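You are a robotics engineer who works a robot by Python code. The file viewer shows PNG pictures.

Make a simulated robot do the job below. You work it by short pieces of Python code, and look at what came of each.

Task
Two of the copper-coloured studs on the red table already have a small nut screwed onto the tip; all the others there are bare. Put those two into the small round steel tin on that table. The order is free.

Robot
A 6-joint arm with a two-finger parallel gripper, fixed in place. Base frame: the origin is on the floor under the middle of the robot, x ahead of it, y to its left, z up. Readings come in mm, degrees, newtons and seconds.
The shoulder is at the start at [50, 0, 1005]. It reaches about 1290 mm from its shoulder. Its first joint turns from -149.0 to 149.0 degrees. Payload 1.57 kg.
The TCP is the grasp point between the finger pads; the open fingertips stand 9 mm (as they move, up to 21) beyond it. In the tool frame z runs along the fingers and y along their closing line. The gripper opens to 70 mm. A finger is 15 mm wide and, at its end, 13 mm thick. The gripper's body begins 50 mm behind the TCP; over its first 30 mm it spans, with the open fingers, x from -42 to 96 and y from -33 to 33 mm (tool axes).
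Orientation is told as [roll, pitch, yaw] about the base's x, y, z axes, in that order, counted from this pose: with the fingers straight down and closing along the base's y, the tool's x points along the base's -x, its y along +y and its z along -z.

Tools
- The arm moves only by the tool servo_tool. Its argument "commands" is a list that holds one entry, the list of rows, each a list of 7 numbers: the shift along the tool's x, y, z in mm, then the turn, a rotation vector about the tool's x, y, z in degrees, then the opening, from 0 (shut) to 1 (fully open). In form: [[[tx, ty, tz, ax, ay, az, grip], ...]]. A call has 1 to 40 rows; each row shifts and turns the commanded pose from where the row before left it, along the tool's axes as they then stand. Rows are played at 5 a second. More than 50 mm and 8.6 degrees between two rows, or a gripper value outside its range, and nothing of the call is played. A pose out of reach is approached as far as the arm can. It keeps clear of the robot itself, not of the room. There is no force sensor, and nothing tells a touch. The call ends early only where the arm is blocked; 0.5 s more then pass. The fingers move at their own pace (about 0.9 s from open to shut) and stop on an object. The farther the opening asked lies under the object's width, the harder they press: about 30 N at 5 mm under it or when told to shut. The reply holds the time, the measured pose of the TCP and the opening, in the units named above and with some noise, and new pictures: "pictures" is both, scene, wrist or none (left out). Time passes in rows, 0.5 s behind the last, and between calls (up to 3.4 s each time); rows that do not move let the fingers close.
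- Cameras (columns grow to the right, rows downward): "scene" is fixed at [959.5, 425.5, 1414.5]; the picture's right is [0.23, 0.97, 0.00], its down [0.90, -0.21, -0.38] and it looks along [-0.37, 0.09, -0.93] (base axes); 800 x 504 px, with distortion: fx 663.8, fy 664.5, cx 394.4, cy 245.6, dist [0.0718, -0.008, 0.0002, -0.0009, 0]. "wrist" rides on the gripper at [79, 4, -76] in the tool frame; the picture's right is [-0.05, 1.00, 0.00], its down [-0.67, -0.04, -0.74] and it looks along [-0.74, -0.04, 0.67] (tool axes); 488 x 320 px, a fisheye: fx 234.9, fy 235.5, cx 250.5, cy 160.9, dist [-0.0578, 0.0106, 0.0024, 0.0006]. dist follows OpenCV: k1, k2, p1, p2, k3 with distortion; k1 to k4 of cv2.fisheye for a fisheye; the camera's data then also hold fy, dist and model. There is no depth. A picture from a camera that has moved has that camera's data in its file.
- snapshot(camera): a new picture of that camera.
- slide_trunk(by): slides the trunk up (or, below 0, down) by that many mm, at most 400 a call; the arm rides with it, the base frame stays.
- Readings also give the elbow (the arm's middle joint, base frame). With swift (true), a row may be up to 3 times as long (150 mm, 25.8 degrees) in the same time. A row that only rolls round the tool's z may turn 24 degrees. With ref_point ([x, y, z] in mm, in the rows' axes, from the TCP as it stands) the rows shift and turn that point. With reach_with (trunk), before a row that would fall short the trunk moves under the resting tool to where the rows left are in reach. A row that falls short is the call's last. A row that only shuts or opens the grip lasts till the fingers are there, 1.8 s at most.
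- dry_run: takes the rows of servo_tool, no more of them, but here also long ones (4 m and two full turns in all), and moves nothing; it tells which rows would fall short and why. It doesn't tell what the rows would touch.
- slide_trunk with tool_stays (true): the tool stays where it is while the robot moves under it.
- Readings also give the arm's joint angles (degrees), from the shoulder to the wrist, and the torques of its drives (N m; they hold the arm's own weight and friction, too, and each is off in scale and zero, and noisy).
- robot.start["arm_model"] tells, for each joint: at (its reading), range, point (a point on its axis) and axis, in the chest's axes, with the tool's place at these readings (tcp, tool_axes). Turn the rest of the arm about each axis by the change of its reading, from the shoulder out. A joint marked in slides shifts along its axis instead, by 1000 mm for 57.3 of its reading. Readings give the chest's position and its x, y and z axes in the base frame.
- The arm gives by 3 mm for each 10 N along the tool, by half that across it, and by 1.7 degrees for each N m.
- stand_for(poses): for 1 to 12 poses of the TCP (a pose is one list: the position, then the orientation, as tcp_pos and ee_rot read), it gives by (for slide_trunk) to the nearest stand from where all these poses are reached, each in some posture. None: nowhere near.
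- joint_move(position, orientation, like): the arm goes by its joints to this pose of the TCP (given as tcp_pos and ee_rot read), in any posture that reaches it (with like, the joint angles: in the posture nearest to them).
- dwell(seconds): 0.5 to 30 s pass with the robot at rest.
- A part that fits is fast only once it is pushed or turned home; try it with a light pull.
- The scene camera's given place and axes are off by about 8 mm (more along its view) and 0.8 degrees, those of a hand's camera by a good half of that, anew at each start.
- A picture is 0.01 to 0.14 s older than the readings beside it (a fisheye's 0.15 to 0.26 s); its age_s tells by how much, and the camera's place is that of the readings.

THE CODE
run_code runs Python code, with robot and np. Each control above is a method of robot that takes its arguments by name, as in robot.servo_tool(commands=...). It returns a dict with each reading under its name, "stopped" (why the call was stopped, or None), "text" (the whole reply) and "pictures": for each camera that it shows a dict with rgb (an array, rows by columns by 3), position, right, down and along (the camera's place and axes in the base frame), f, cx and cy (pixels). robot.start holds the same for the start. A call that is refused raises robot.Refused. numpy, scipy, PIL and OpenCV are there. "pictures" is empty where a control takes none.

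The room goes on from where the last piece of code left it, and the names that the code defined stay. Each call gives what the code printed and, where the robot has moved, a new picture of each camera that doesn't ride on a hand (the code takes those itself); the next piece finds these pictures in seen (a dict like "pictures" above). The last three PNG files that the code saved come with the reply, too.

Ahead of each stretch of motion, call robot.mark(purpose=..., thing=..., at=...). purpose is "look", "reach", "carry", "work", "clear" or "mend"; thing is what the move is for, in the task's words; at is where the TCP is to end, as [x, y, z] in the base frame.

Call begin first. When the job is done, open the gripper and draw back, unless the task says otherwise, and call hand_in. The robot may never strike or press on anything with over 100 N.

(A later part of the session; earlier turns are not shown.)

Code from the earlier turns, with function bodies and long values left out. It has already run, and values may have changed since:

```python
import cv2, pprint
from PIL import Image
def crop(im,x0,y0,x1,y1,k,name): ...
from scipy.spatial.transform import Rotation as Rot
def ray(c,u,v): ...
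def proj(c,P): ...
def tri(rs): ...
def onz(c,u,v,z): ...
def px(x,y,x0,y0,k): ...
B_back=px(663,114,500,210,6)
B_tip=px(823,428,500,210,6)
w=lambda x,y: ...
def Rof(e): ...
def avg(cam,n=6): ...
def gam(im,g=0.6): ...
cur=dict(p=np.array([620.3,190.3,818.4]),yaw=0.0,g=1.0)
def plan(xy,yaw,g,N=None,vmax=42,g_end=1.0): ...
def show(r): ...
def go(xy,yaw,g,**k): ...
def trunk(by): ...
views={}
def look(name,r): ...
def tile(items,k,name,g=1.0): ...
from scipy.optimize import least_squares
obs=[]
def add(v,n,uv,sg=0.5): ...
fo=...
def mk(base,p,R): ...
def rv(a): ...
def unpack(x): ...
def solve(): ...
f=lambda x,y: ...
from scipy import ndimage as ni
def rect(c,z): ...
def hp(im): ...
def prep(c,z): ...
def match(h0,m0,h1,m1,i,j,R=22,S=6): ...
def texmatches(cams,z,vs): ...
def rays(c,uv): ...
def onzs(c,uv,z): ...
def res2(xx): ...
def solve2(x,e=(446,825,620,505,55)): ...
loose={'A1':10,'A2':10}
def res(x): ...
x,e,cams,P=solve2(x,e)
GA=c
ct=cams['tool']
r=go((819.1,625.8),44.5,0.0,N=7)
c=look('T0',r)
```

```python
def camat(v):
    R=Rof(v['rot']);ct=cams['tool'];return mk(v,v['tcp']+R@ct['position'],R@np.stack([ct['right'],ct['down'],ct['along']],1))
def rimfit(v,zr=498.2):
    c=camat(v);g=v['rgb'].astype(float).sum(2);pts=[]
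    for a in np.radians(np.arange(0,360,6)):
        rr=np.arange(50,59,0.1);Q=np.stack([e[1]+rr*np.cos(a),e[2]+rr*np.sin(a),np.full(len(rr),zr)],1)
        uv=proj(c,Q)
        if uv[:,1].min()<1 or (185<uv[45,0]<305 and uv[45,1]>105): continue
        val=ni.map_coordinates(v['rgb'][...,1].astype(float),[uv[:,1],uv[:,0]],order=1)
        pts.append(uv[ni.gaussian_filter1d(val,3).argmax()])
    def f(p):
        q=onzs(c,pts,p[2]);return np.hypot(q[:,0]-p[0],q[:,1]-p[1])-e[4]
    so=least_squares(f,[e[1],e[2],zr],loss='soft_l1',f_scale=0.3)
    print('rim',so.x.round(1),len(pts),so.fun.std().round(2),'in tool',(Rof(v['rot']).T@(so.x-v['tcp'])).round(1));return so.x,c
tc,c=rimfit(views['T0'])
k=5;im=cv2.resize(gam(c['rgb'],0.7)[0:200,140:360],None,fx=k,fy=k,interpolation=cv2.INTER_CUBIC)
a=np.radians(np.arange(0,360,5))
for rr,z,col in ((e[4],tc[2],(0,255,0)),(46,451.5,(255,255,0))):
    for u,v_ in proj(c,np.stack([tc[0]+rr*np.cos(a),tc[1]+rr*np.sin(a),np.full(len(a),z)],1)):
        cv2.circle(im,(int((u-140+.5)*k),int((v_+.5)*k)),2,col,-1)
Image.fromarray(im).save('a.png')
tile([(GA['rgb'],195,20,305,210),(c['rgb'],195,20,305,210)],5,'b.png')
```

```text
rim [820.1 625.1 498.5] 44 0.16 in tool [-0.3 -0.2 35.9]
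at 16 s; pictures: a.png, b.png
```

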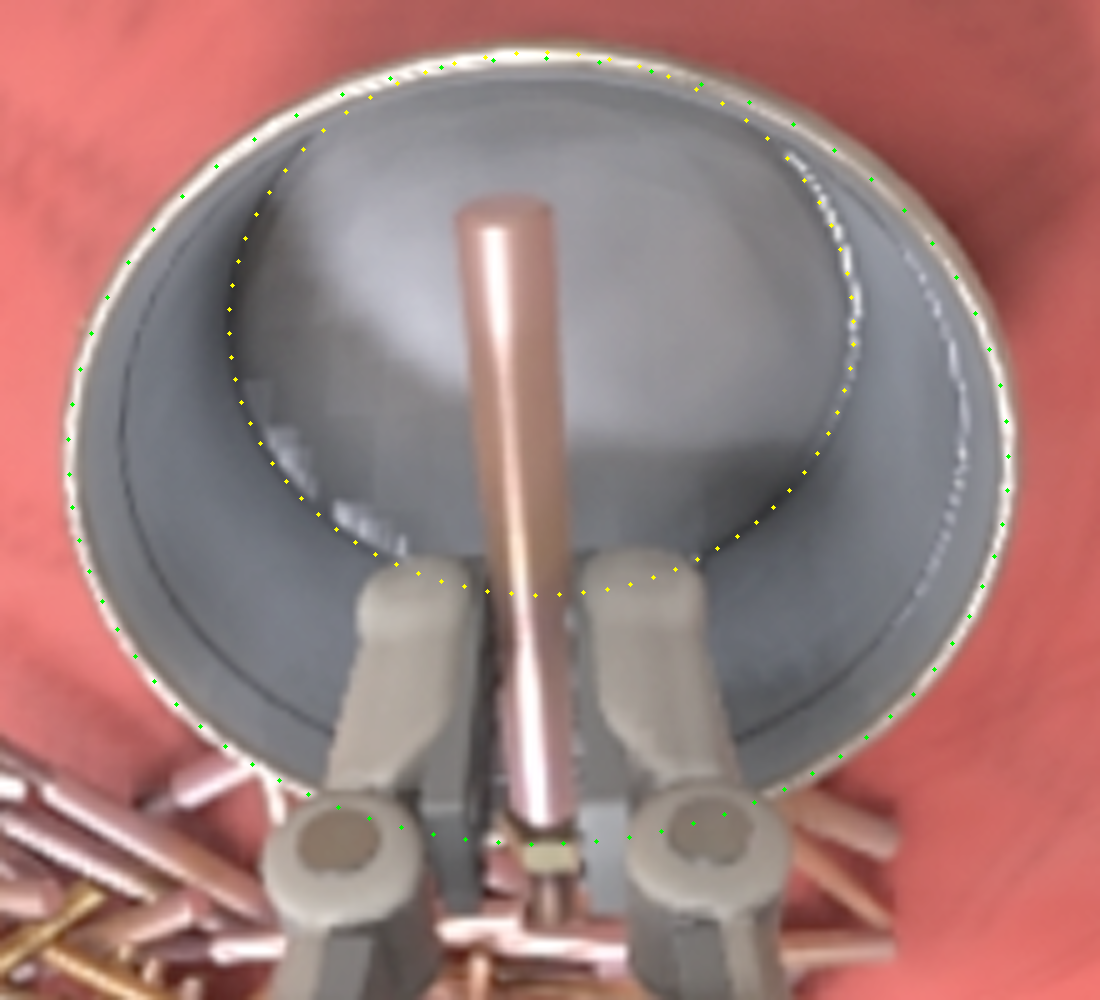

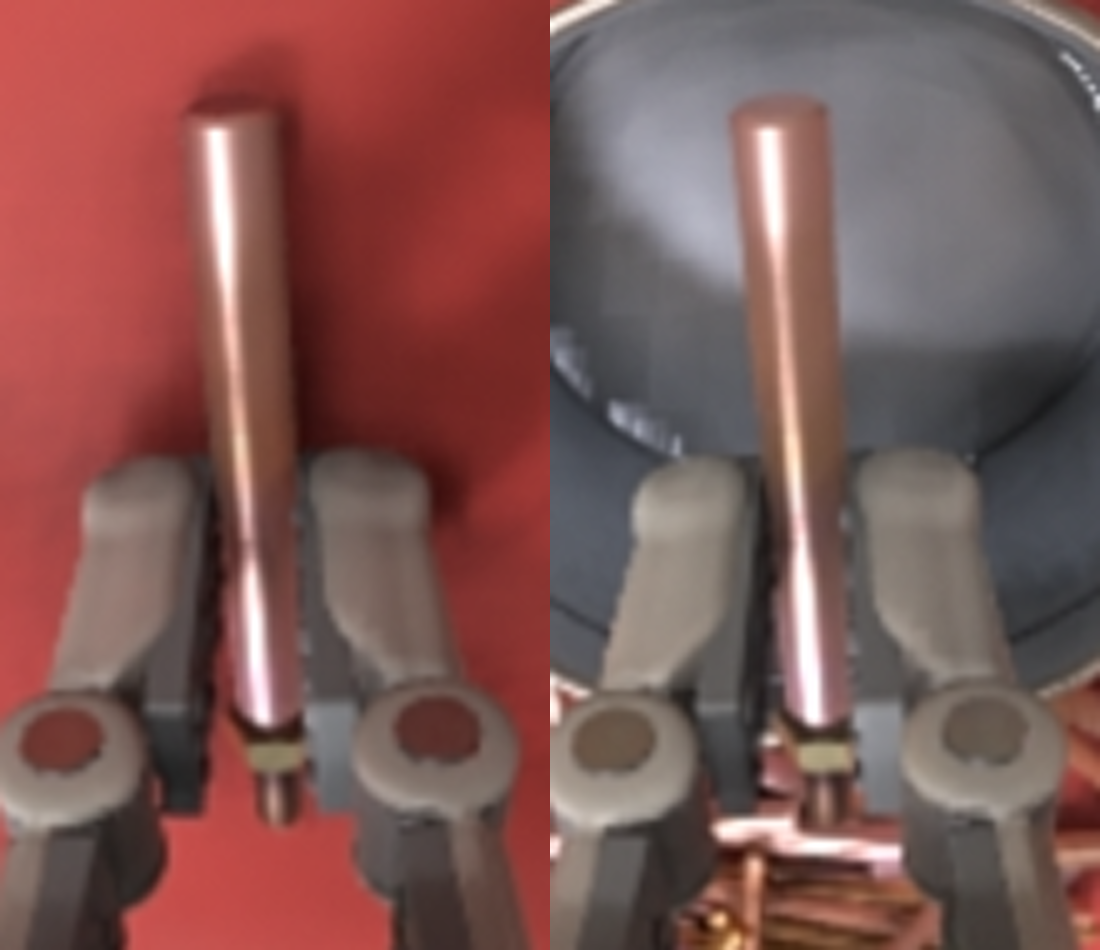

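```python
robot.mark(purpose='carry',thing='first stud with a nut, into the steel tin',at=[819,626,477])
r=trunk(-58)
robot.mark(purpose='clear',thing='first stud with a nut',at=[819,626,535])
r=robot.servo_tool(commands=[[[0,0,0,0,0,0,0.4]]]);cur['g']=0.4;show(r)
c,_=avg('wrist',3);crop(c['rgb'],0,0,488,320,2,'a.png')
r=trunk(58)
c,_=avg('wrist',3);crop(c['rgb'],0,0,488,320,2,'b.png')
```

```text
{'stopped': None, 'clock': 17.1, 'tcp_pos': [818.8, 625.9, 477.9], 'ee_rot': [0.2, -0.4, 44.4], 'gripper_width': 7.6, 'joint angles': [-39.1, 0.0, 15.2, 14.0, 0.1, -89.8, -5.3], 'joint torques': [1.27, 0.22, 0.32, 0.27, -0.29, 0.09, -0.01], 'chest position': [0.1, 0.0, 663.2]}
{'stopped': None, 'clock': 17.8, 'tcp_pos': [820.7, 624.4, 476.3], 'ee_rot': [0.2, -0.4, 44.4], 'gripper_width': 28.2, 'joint angles': [-39.1, 0.0, 15.2, 14.0, 0.1, -89.7, -5.3], 'joint torques': [-0.1, 0.18, -0.24, 0.15, -0.01, -0.06, 0.01], 'chest position': [0.5, 0.3, 663.2]}
{'stopped': None, 'clock': 19.1, 'tcp_pos': [819.5, 625.0, 535.0], 'ee_rot': [0.2, -0.4, 44.4], 'gripper_width': 28.2, 'joint angles': [-39.1, 0.0, 15.2, 14.0, 0.1, -89.7, -5.4], 'joint torques': [0.14, 0.21, -0.13, 0.11, 0.0, -0.02, -0.01], 'chest position': [0.1, 0.3, 721.5]}
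at 19 s; pictures: scene, a.png, b.png
```

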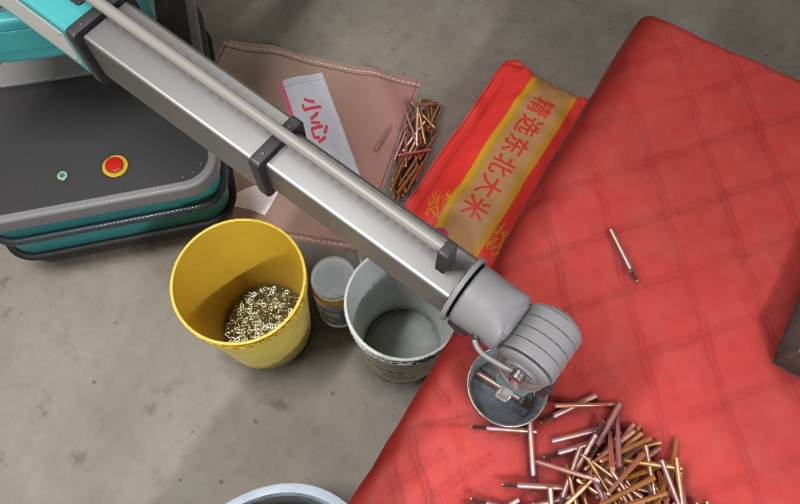

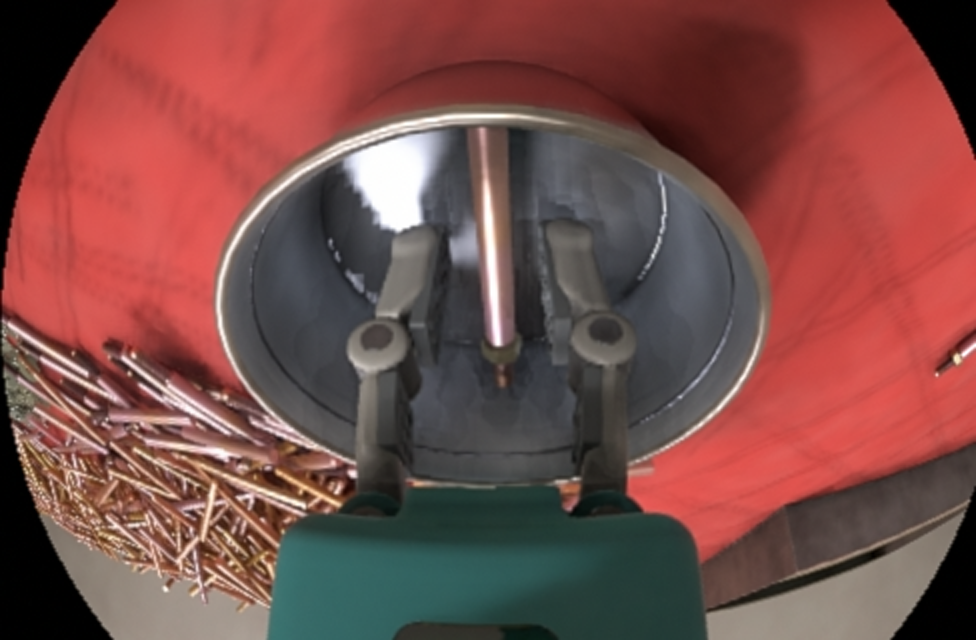

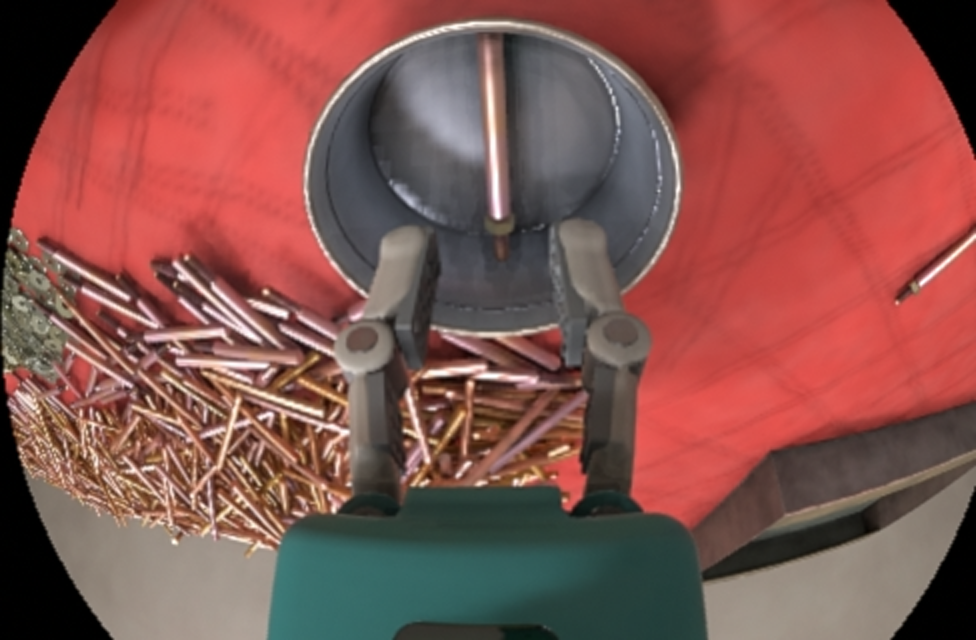

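```python
T1=c;T1['tcp']=np.array(r['tcp_pos']);T1['rot']=np.array(r['ee_rot'])
robot.mark(purpose='reach',thing='second stud with a nut',at=[659,870,470])
r=go((658.8,869.7),4.2,0.4,N=11)
c,_=avg('wrist',4);B0=c;B0['tcp']=np.array(r['tcp_pos']);B0['rot']=np.array(r['ee_rot'])
crop(c['rgb'],0,0,488,320,2,'a.png');tile([(c['rgb'],215,0,295,170)],7,'b.png')
S1,_=avg('scene',4);tile([(S1['rgb'],458,336,558,436)],10,'c.png',0.8)
```

```text
{'stopped': None, 'clock': 22.1, 'tcp_pos': [657.2, 868.6, 535.1], 'ee_rot': [-0.2, -0.2, 4.1], 'gripper_width': 28.2, 'joint angles': [-55.1, 0.0, 17.2, 16.1, -0.3, -90.0, 51.0], 'joint torques': [0.29, 0.19, -0.13, -0.04, 0.02, 0.0, -0.02], 'chest position': [0.1, 0.3, 721.5]}
at 22 s; pictures: scene, a.png, b.png, c.png
```

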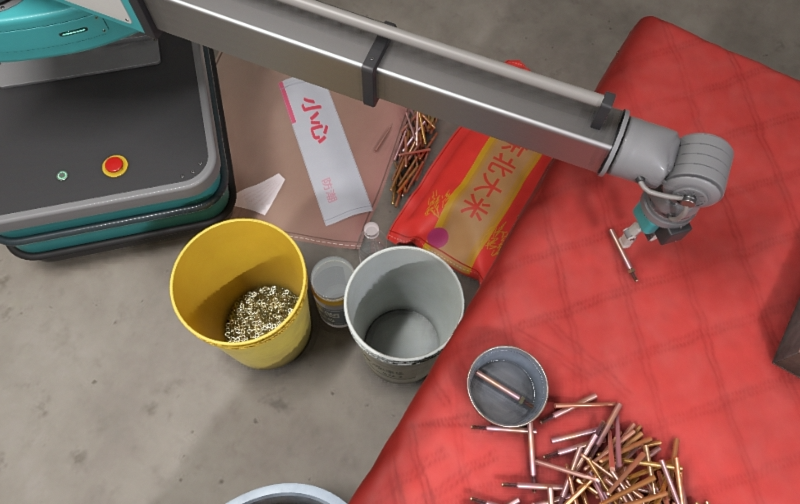

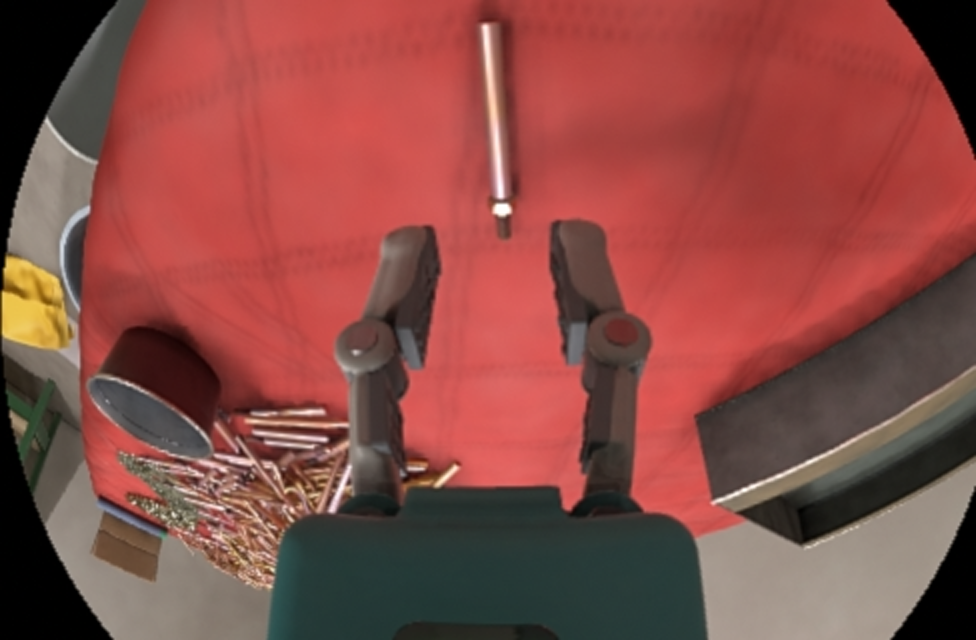

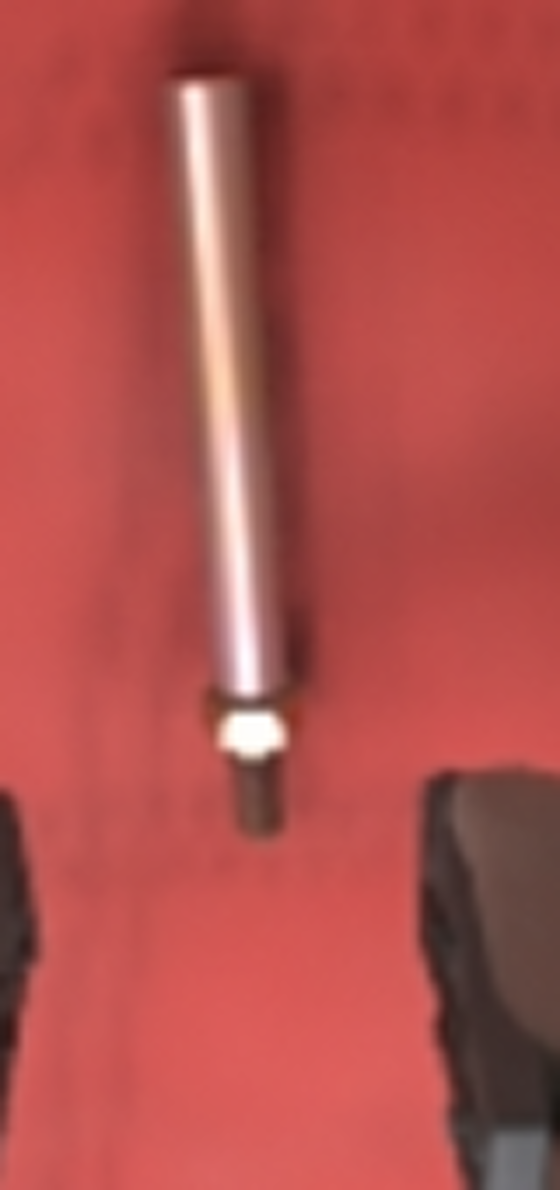

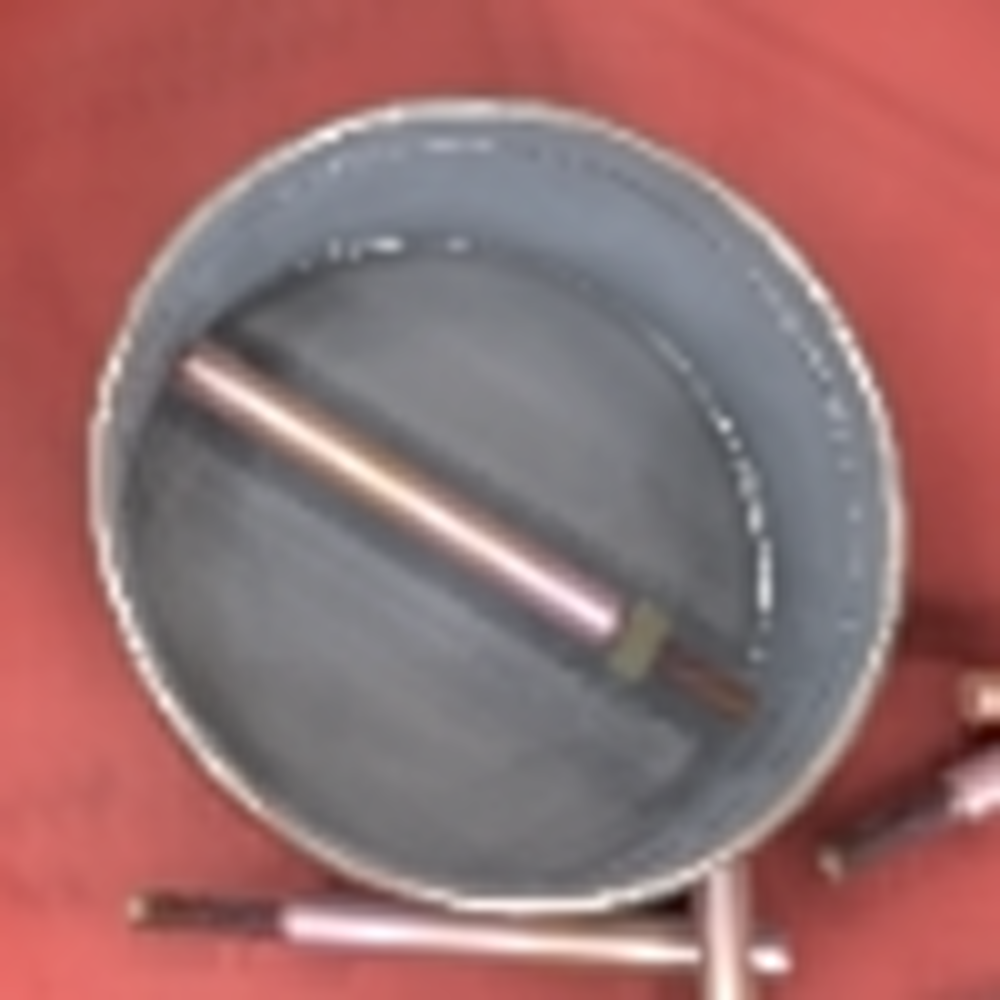

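```python
cb=camat(B0);Rb=Rof(B0['rot'])
pb=onz(cb,*px(208,75,215,0,7),453.0);pt=onz(cb,*px(260,828,215,0,7),454.8)
print(pb.round(1),pt.round(1),np.linalg.norm(pb-pt),'mid-tcp',((pb+pt)/2-B0['tcp']).round(1),'yaw',np.degrees(np.arctan2(*(pt-pb)[[1,0]])))
sc=dict(cams['scene']);ct1=camat(T1)
print('tip',tri([ray(sc,*px(750,705,458,336,10)),ray(ct1,*px(502,256,0,0,2))]))
print('nut',tri([ray(sc,*px(640,640,458,336,10)),ray(ct1,*px(500,223,0,0,2))]))
print('back',[onz(sc,*px(185,362,458,336,10),z).round(1) for z in (455,460,465)])
rimfit(T1)
```

```text
[611.7 865.3 453. ] [700.7 872.  454.8] 89.31752769041437 mid-tcp [ -1.    0.  -81.2] yaw 4.3185126602518205
tip (array([850.23700997, 656.72561867, 467.93389472]), [1.3, 1.3])
nut (array([838.28744011, 644.71098924, 468.86487412]), [0.9, 0.9])
back [array([783.8, 597. , 455. ]), array([784.7, 596.1, 460. ]), array([785.6, 595.2, 465. ])]
rim [821.1 624.8 497.9] 44 0.48 in tool [-0.8 -1.4 37.1]
at 22 s; pictures: none, as the robot has not moved
```

```python
robot.mark(purpose='reach',thing='second stud with a nut',at=[658,869,470])
r=trunk(-65)
r=robot.servo_tool(commands=[[[0,0,0,0,0,0,0.0]]]);cur['g']=0.0;show(r)
c,_=avg('wrist',4);GB=c;GB['tcp']=np.array(r['tcp_pos']);GB['rot']=np.array(r['ee_rot'])
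tile([(GA['rgb'],195,20,305,210),(c['rgb'],195,20,305,210)],6,'b.png')
```

```text
{'stopped': None, 'clock': 23.4, 'tcp_pos': [658.4, 869.5, 470.6], 'ee_rot': [-0.1, -0.2, 4.1], 'gripper_width': 28.2, 'joint angles': [-55.0, 0.0, 17.2, 16.1, -0.2, -90.0, 50.9], 'joint torques': [-0.42, 0.21, -0.16, 0.22, -0.03, -0.05, 0.01], 'chest position': [0.3, -0.0, 656.8]}
{'stopped': None, 'clock': 24.4, 'tcp_pos': [658.2, 869.6, 471.1], 'ee_rot': [-0.1, -0.1, 4.1], 'gripper_width': 8.2, 'joint angles': [-55.0, 0.0, 17.2, 16.1, -0.1, -90.0, 50.9], 'joint torques': [0.42, 0.18, -0.24, -0.11, -0.13, -0.12, 0.02], 'chest position': [0.2, -0.1, 656.9]}
at 24 s; pictures: scene, b.png
```

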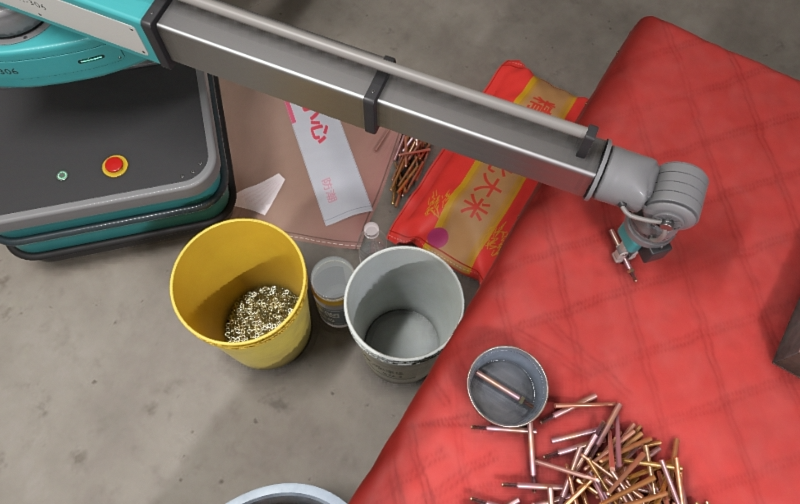

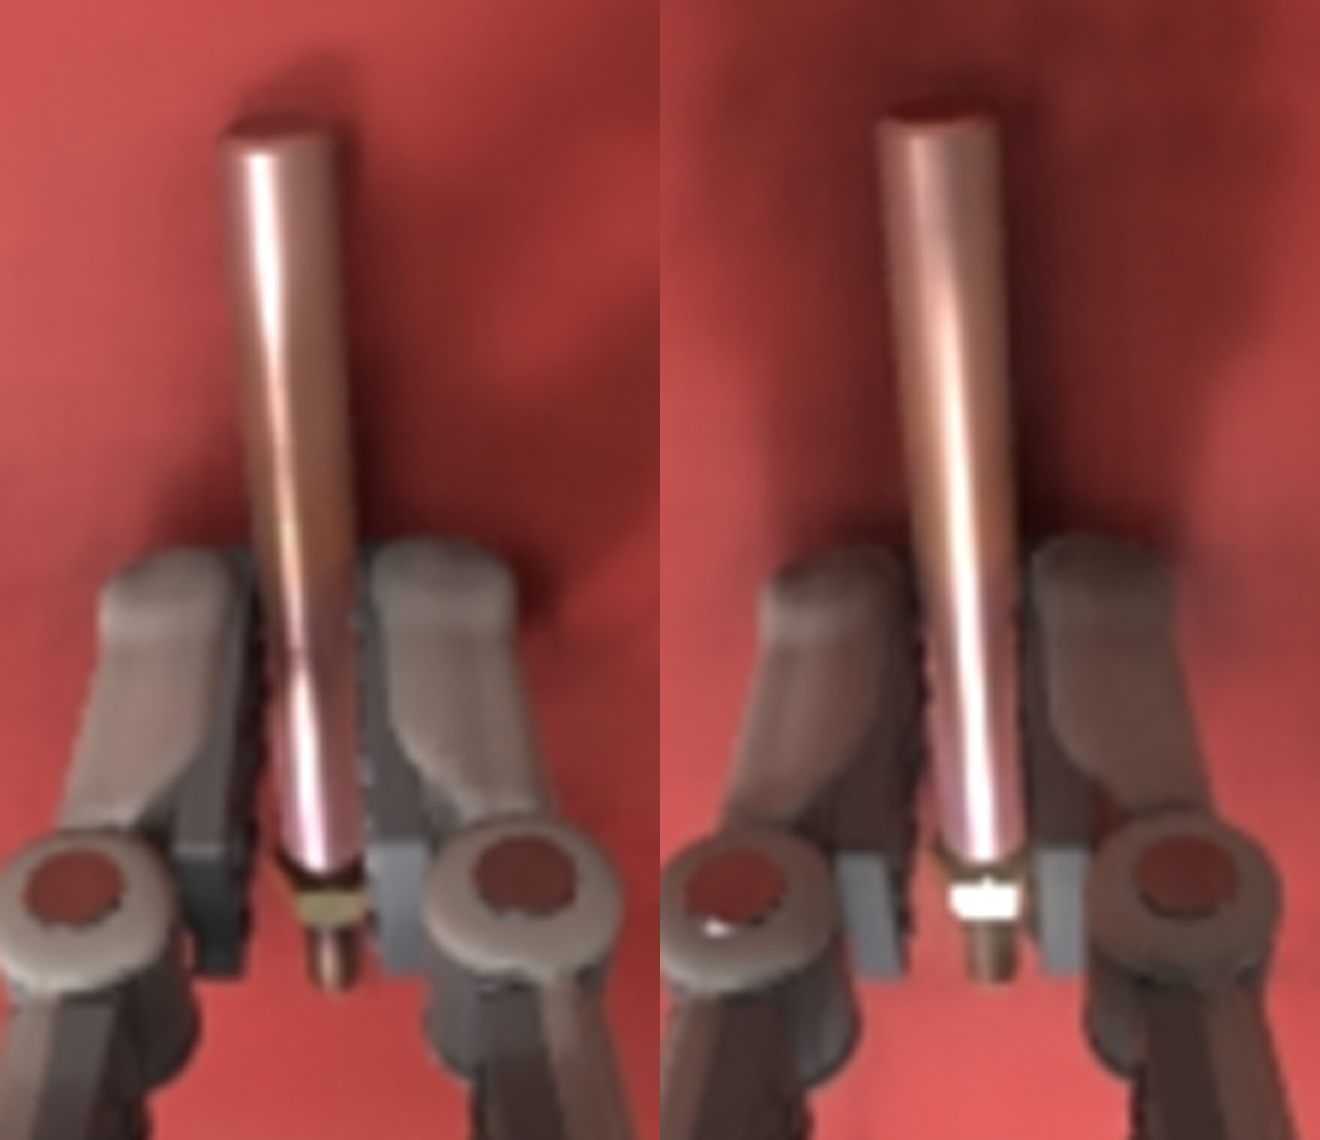

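```python
robot.mark(purpose='carry',thing='second stud with a nut, to the steel tin',at=[820.5,625.5,494])
r=trunk(65)
assert 6<r['gripper_width']<10
r=go((820.5,625.6),4.2,0.0,N=11)
c,_=avg('wrist',4);T2=c;T2['tcp']=np.array(r['tcp_pos']);T2['rot']=np.array(r['ee_rot'])
crop(c['rgb'],0,0,488,320,2,'a.png');tile([(GB['rgb'],195,20,305,210),(c['rgb'],195,20,305,210)],5,'b.png')
rimfit(T2)
```

```text
{'stopped': None, 'clock': 25.7, 'tcp_pos': [659.3, 869.2, 534.0], 'ee_rot': [-0.1, -0.2, 4.1], 'gripper_width': 8.2, 'joint angles': [-55.0, 0.0, 17.2, 16.1, -0.2, -90.0, 50.9], 'joint torques': [-0.11, 0.18, 0.17, 0.08, 0.0, -0.03, 0.02], 'chest position': [-0.5, 0.4, 720.9]}
{'stopped': None, 'clock': 28.3, 'tcp_pos': [819.0, 625.3, 534.3], 'ee_rot': [0.0, -0.1, 4.0], 'gripper_width': 0.0, 'joint angles': [-39.1, 0.0, 15.1, 14.1, -0.1, -89.9, 35.0], 'joint torques': [-0.3, 0.19, -0.17, -0.22, -0.09, -0.04, 0.0], 'chest position': [-0.5, 0.4, 720.7]}
rim [822.3 622.6 497.6] 44 0.16 in tool [-3.1 -3.  36.7]
at 28 s; pictures: scene, a.png, b.png
```

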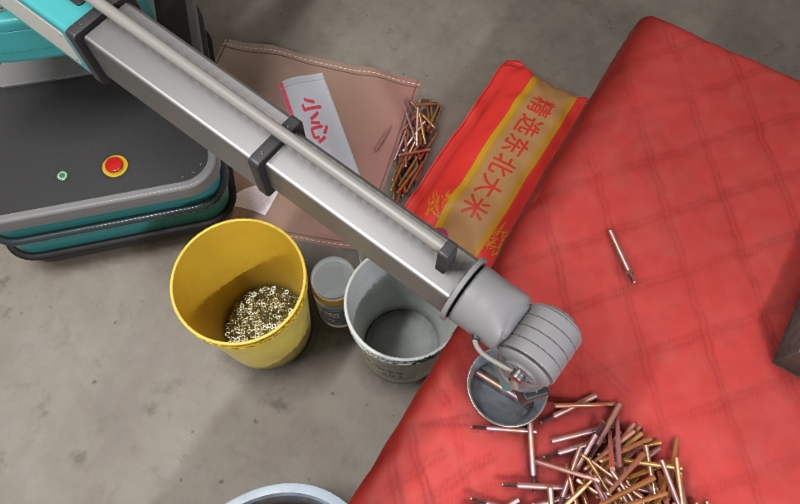

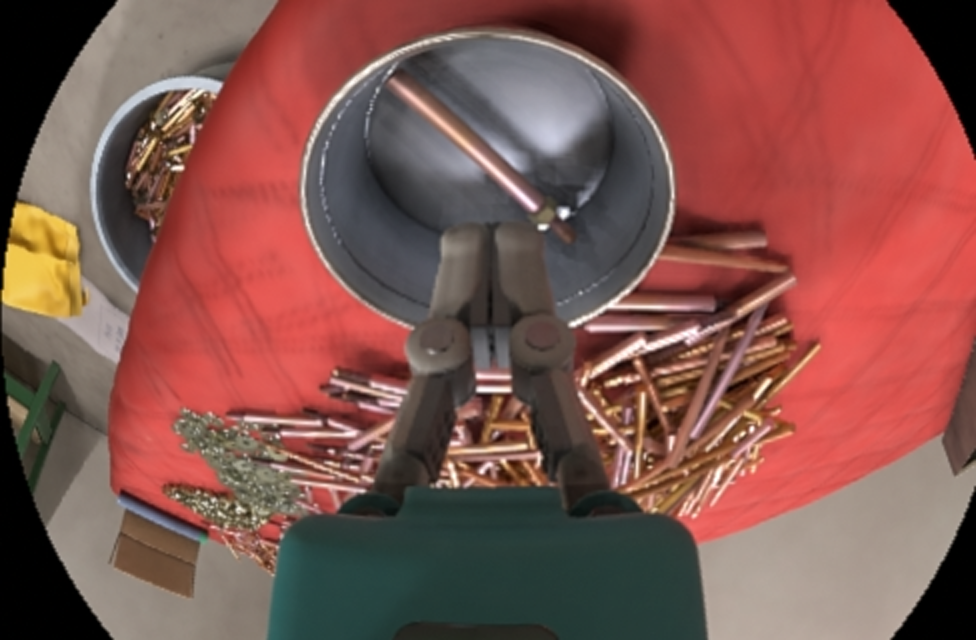

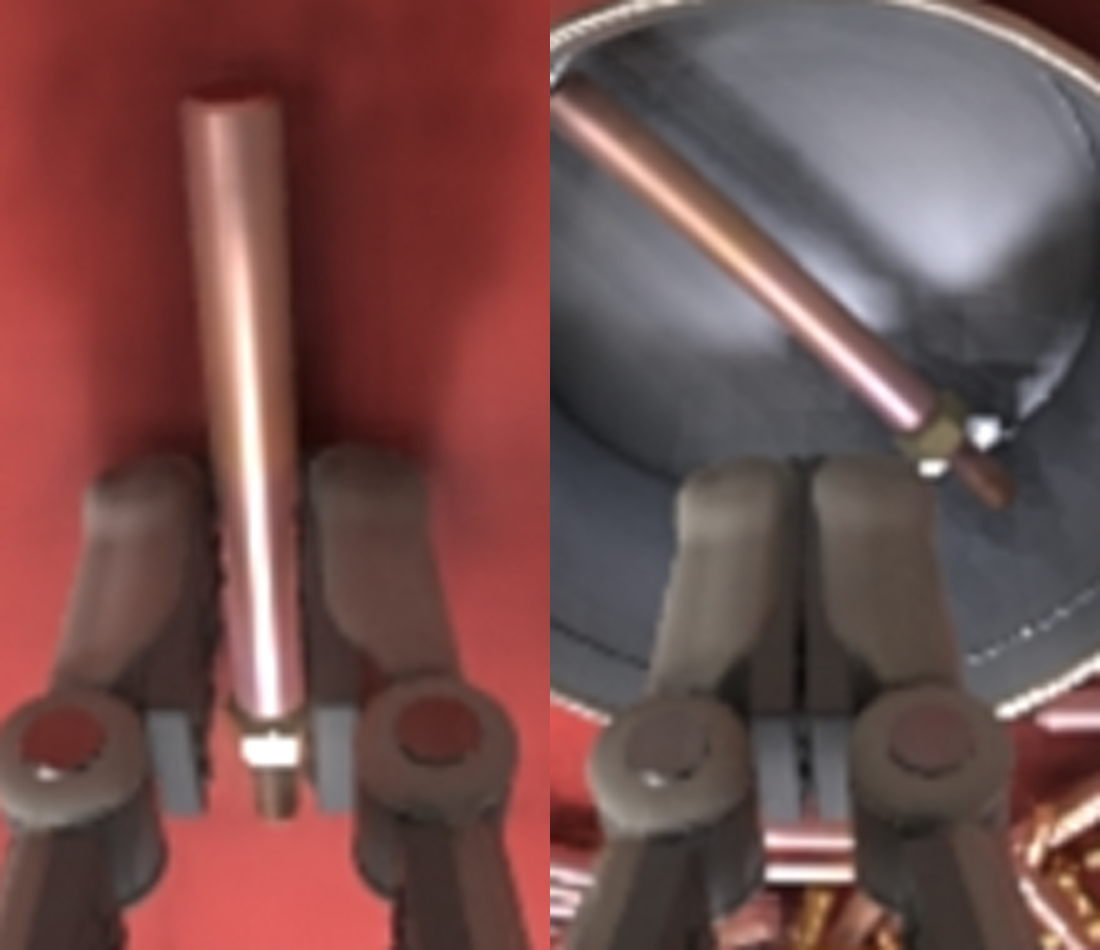

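```python
S2,_=avg('scene',6)
crop(S2['rgb'],580,210,680,310,8,'a.png')
# camera pose over the cloth for each wrist view, from texture
def posefit(v,name):
    c=camat(v);z=e[0]
    for it in range(2):
        cs={'scene':cams['scene'],'v':c}
        import io,contextlib
        with contextlib.redirect_stdout(io.StringIO()): mm=texmatches(cs,z,['v'])
        a=onzs(cams['scene'],[m[1] for m in mm],z);uv=[m[2] for m in mm]
        R0_=np.stack([c['right'],c['down'],c['along']],1)
        def f(p):
            cc=mk(c,c['position']+p[:3],rv(p[3:])@R0_);return np.r_[((onzs(cc,uv,z)-a)[:,:2]/0.6).ravel(),p[3:]/0.3]
        so=least_squares(f,np.zeros(6),loss='soft_l1');p=so.x
        c=mk(c,c['position']+p[:3],rv(p[3:])@R0_)
    ct=cams['tool'];Rt=np.stack([c['right'],c['down'],c['along']],1)@np.stack([ct['right'],ct['down'],ct['along']],1).T
    t=c['position']-Rt@ct['position']
    print(name,len(mm),'tcp fit',t.round(1),'read',v['tcp'],Rot.from_matrix(Rt@np.diag([-1,1,-1.])).as_euler('xyz',degrees=True).round(2))
    return c
for n,v in (('A3',views['A3']),('GA',GA),('T0',views['T0']),('B0',B0),('GB',GB),('T2',T2)): posefit(v,n)
```

```text
A3 105 tcp fit [714.7 742.2 488.9] read [714.7 742.1 488.1] [ 0.17 -0.37 44.47]
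GA 87 tcp fit [714.4 742.1 471.8] read [715.2 742.7 470.5] [-4.000e-02 -3.000e-01  4.448e+01]
T0 144 tcp fit [818.5 626.  534.9] read [819.7 624.9 534.4] [-3.000e-02 -4.600e-01  4.442e+01]
B0 113 tcp fit [659.3 869.3 535.9] read [657.2 868.6 535.1] [-0.33 -0.46  4.03]
GB 111 tcp fit [659.7 868.9 471.4] read [658.2 869.6 471.1] [-0.24 -0.53  4.1 ]
T2 68 tcp fit [816.4 628.6 534.6] read [819.  625.3 534.3] [ 0.19 -0.14  4.11]
at 28 s; pictures: a.png
```

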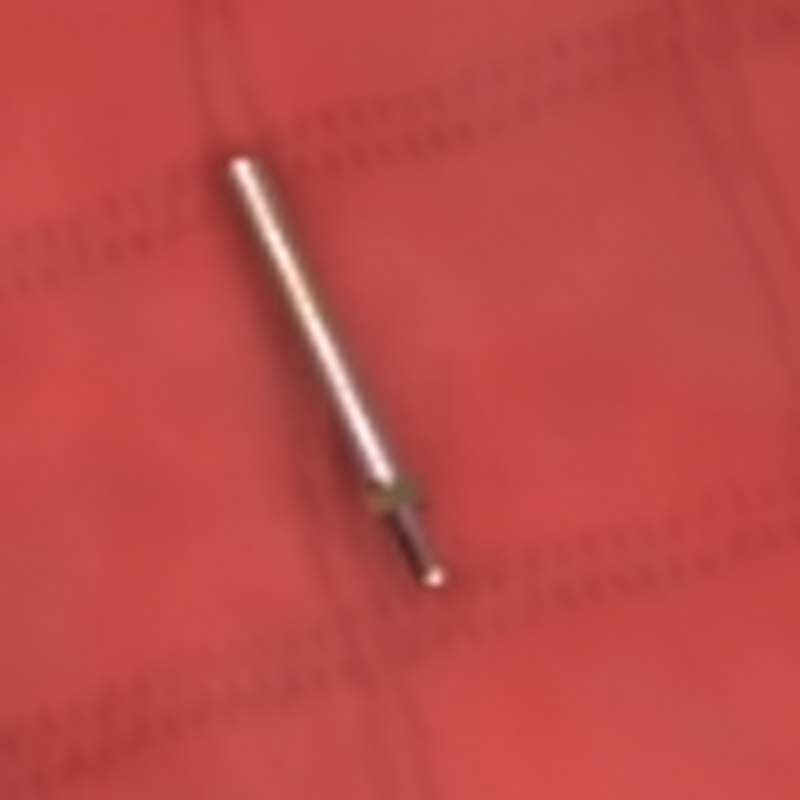

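```python
nb=onz(sc,*px(240,160,580,210,8),453.4);nt=onz(sc,*px(434,582,580,210,8),455.1)
ob=onz(sc,*B_back,453.4);ot=onz(sc,*B_tip,455.1)
print(nb,nt,ob,ot)
mid=(nb+nt)/2-(ob+ot)/2+np.array([657.9,869.7,0]);yawB=4.2+np.degrees(np.arctan2(*(nt-nb)[[1,0]])-np.arctan2(*(ot-ob)[[1,0]]))
print(mid,yawB)
robot.mark(purpose='mend',thing='second stud with a nut, which slipped out',at=[float(mid[0]),float(mid[1]),470])
r=go(mid[:2],float(yawB),0.4,N=11,g_end=0.7)
c,_=avg('wrist',4);B1=c;B1['tcp']=np.array(r['tcp_pos']);B1['rot']=np.array(r['ee_rot'])
tile([(B0['rgb'],215,0,295,170),(c['rgb'],215,0,295,170)],7,'b.png')
```

```text
[613.78788318 864.54132462 453.4       ] [705.88859271 868.03175684 455.1       ] [612.369484   865.93056989 453.4       ] [704.75781861 873.15626858 455.1       ]
[659.17458664 866.4431215    0.        ] 1.8983525282107458
{'stopped': None, 'clock': 30.8, 'tcp_pos': [659.2, 865.6, 534.5], 'ee_rot': [0.0, -0.2, 2.1], 'gripper_width': 28.1, 'joint angles': [-54.9, 0.0, 17.1, 16.1, -0.2, -89.9, 52.8], 'joint torques': [0.37, 0.19, -0.15, -0.16, 0.06, 0.08, 0.02], 'chest position': [-0.5, 0.4, 721.1]}
at 31 s; pictures: scene, b.png
```

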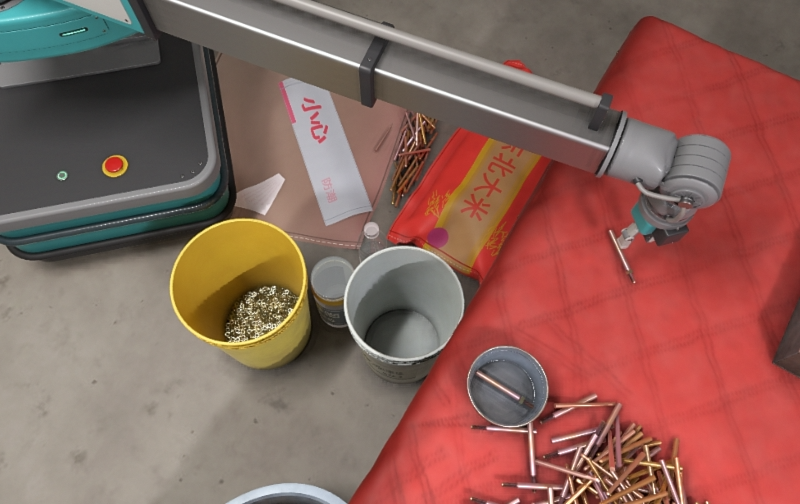

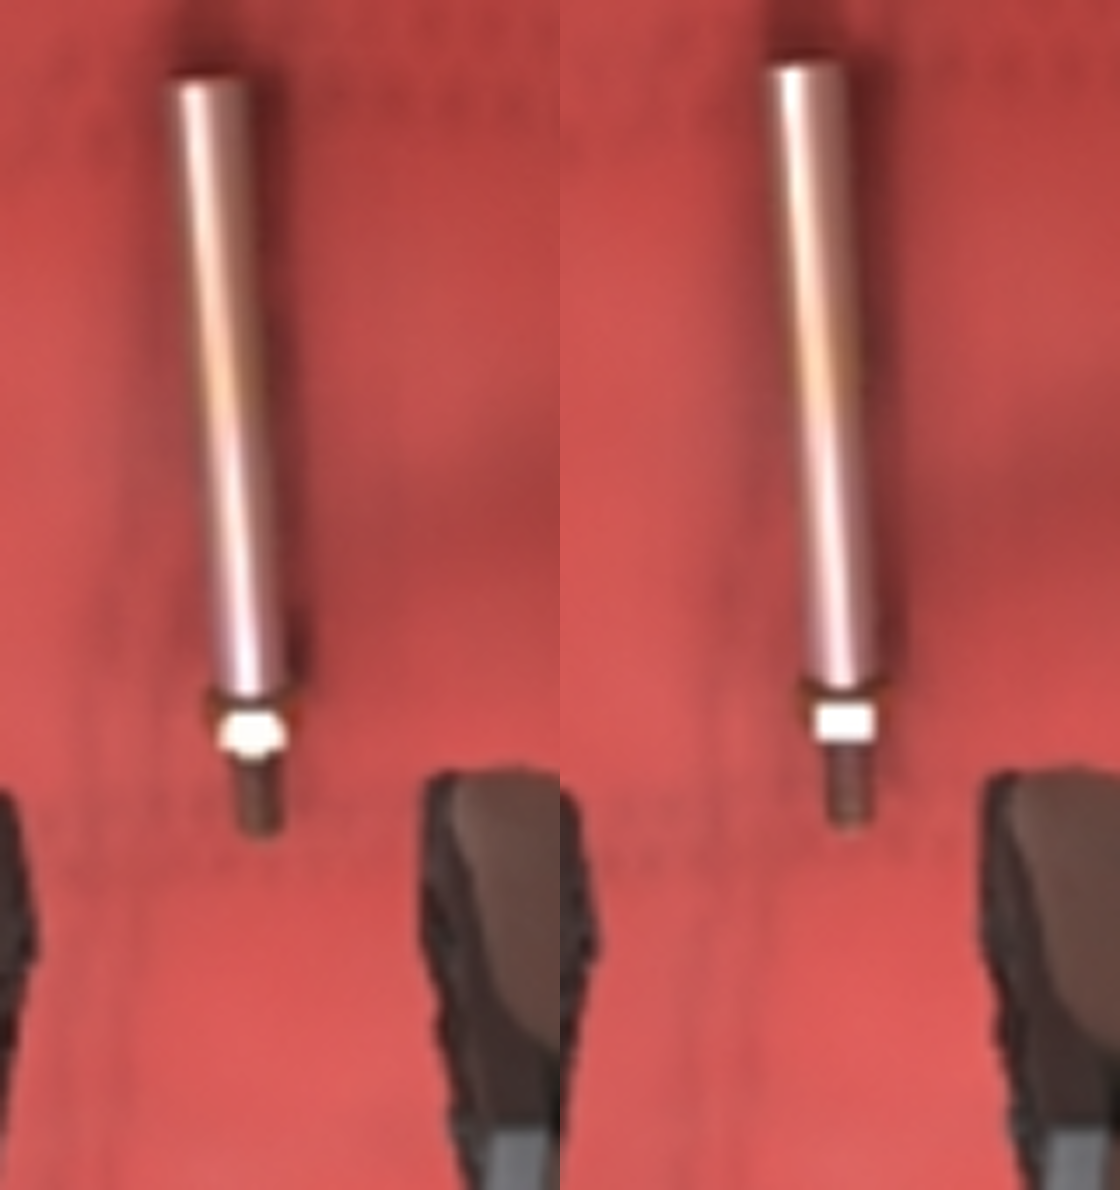

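```python
r=trunk(-66)
r=robot.servo_tool(commands=[[[0,0,0,0,0,0,0.0],[0,0,0,0,0,0,0.0]]]);cur['g']=0.0;show(r)
GB2,_=avg('wrist',4)
assert 6<r['gripper_width']<10
robot.mark(purpose='carry',thing='second stud with a nut, to the steel tin',at=[820,626,494])
r=trunk(66)
L2,_=avg('wrist',4)
tile([(GB['rgb'],215,20,285,210),(GB2['rgb'],215,20,285,210),(L2['rgb'],215,20,285,210)],6,'b.png')
```

```text
{'stopped': None, 'clock': 32.6, 'tcp_pos': [659.3, 865.7, 470.6], 'ee_rot': [-0.1, -0.1, 2.1], 'gripper_width': 28.5, 'joint angles': [-54.9, 0.0, 17.1, 16.1, -0.1, -90.1, 52.8], 'joint torques': [-0.6, 0.21, 1.05, 0.84, -0.04, 0.18, 0.02], 'chest position': [-1.0, -0.2, 654.4]}
{'stopped': None, 'clock': 34.0, 'tcp_pos': [658.5, 865.8, 470.8], 'ee_rot': [0.0, -0.1, 2.1], 'gripper_width': 8.0, 'joint angles': [-54.9, 0.0, 17.0, 16.1, -0.1, -90.0, 52.8], 'joint torques': [-1.17, 0.19, 0.68, 0.72, 0.17, 0.14, 0.02], 'chest position': [-1.1, -0.4, 654.7]}
{'stopped': None, 'clock': 35.3, 'tcp_pos': [659.9, 866.3, 533.9], 'ee_rot': [0.0, -0.1, 2.1], 'gripper_width': 8.0, 'joint angles': [-54.9, 0.0, 17.1, 16.1, 0.0, -89.9, 52.8], 'joint torques': [-0.51, 0.19, 0.37, 0.31, 0.02, -0.09, 0.02], 'chest position': [0.3, -0.8, 721.4]}
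at 35 s; pictures: scene, b.png
```

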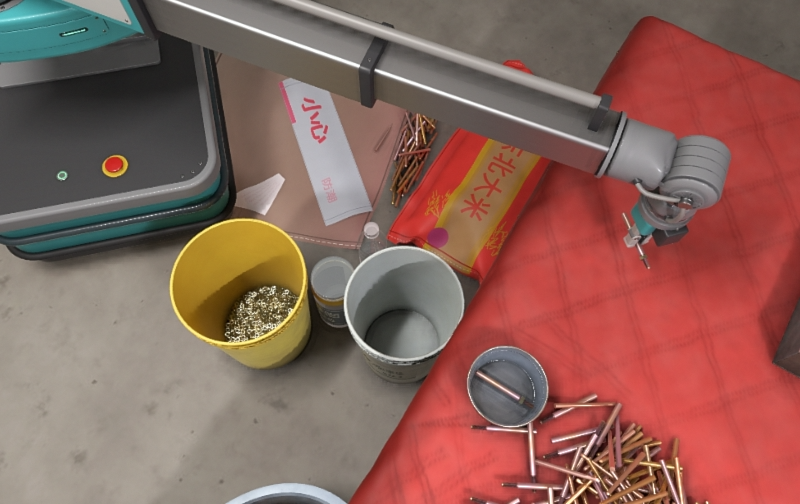

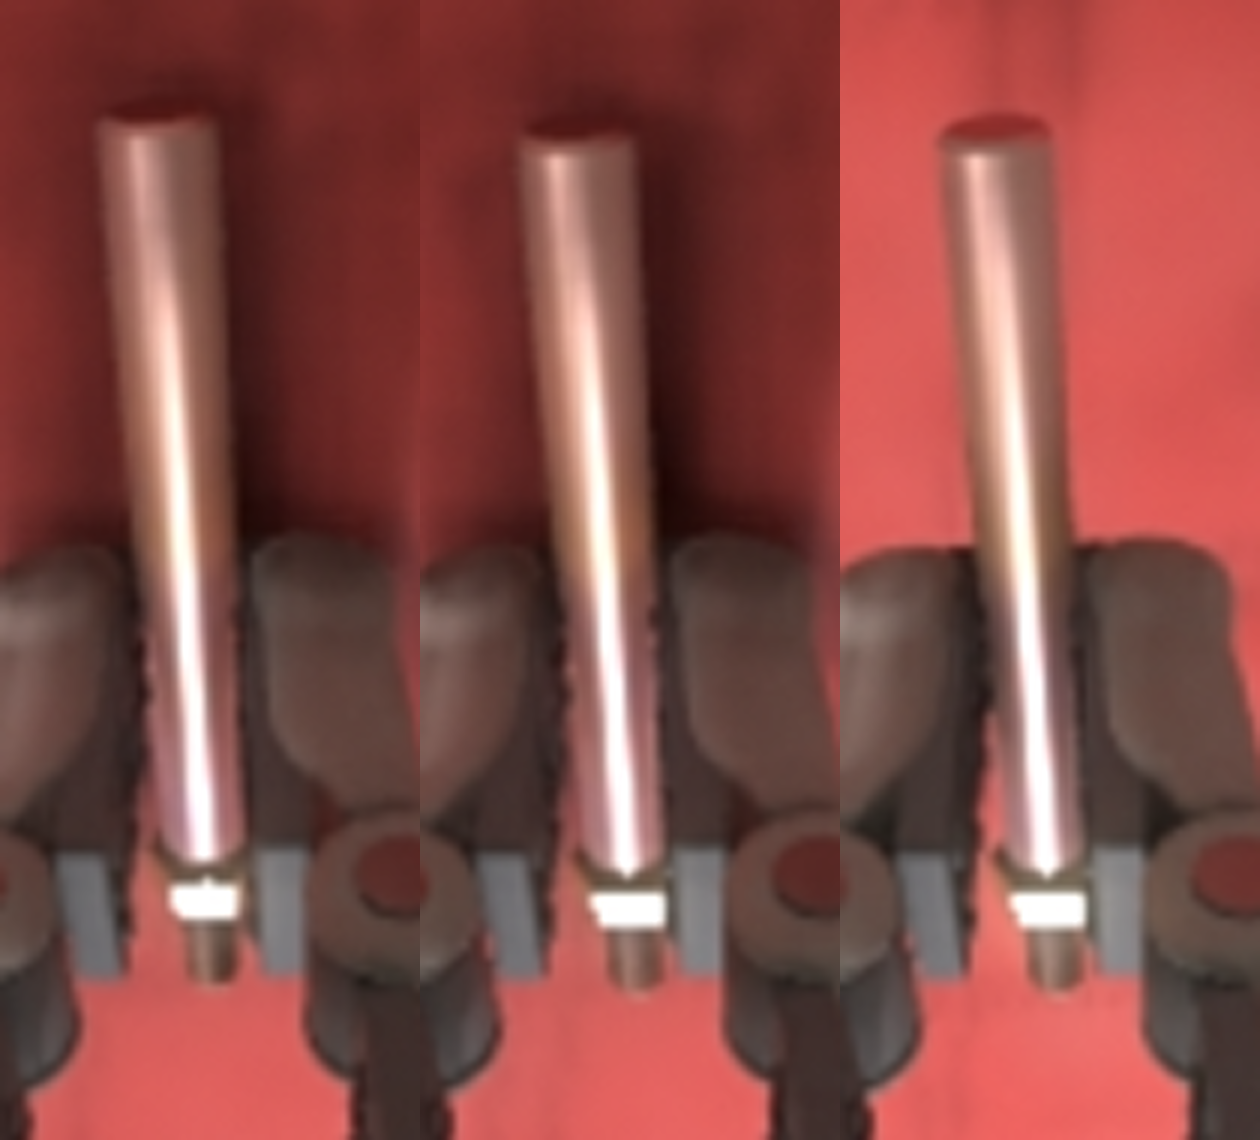

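```python
r=go((819.6,625.5),float(yawB),0.0,N=13)
c,_=avg('wrist',4);T3=c;T3['tcp']=np.array(r['tcp_pos']);T3['rot']=np.array(r['ee_rot'])
crop(c['rgb'],0,0,488,320,2,'a.png');tile([(L2['rgb'],215,20,285,210),(c['rgb'],215,20,285,210)],5,'b.png')
tc,ct3=rimfit(T3)
```

```text
{'stopped': None, 'clock': 37.5, 'tcp_pos': [778.0, 688.6, 535.4], 'ee_rot': [0.0, -0.1, 2.2], 'gripper_width': 8.0, 'joint angles': [-43.4, 0.0, 15.4, 14.5, 0.0, -89.9, 41.3], 'joint torques': [0.08, 0.19, 0.24, 0.25, -0.07, -0.11, 0.05], 'chest position': [0.3, -0.8, 721.9]}
rim [822.2 621.8 498.2] 37 1.6 in tool [-41.6 -68.5  37.3]
at 38 s; pictures: scene, a.png, b.png
```

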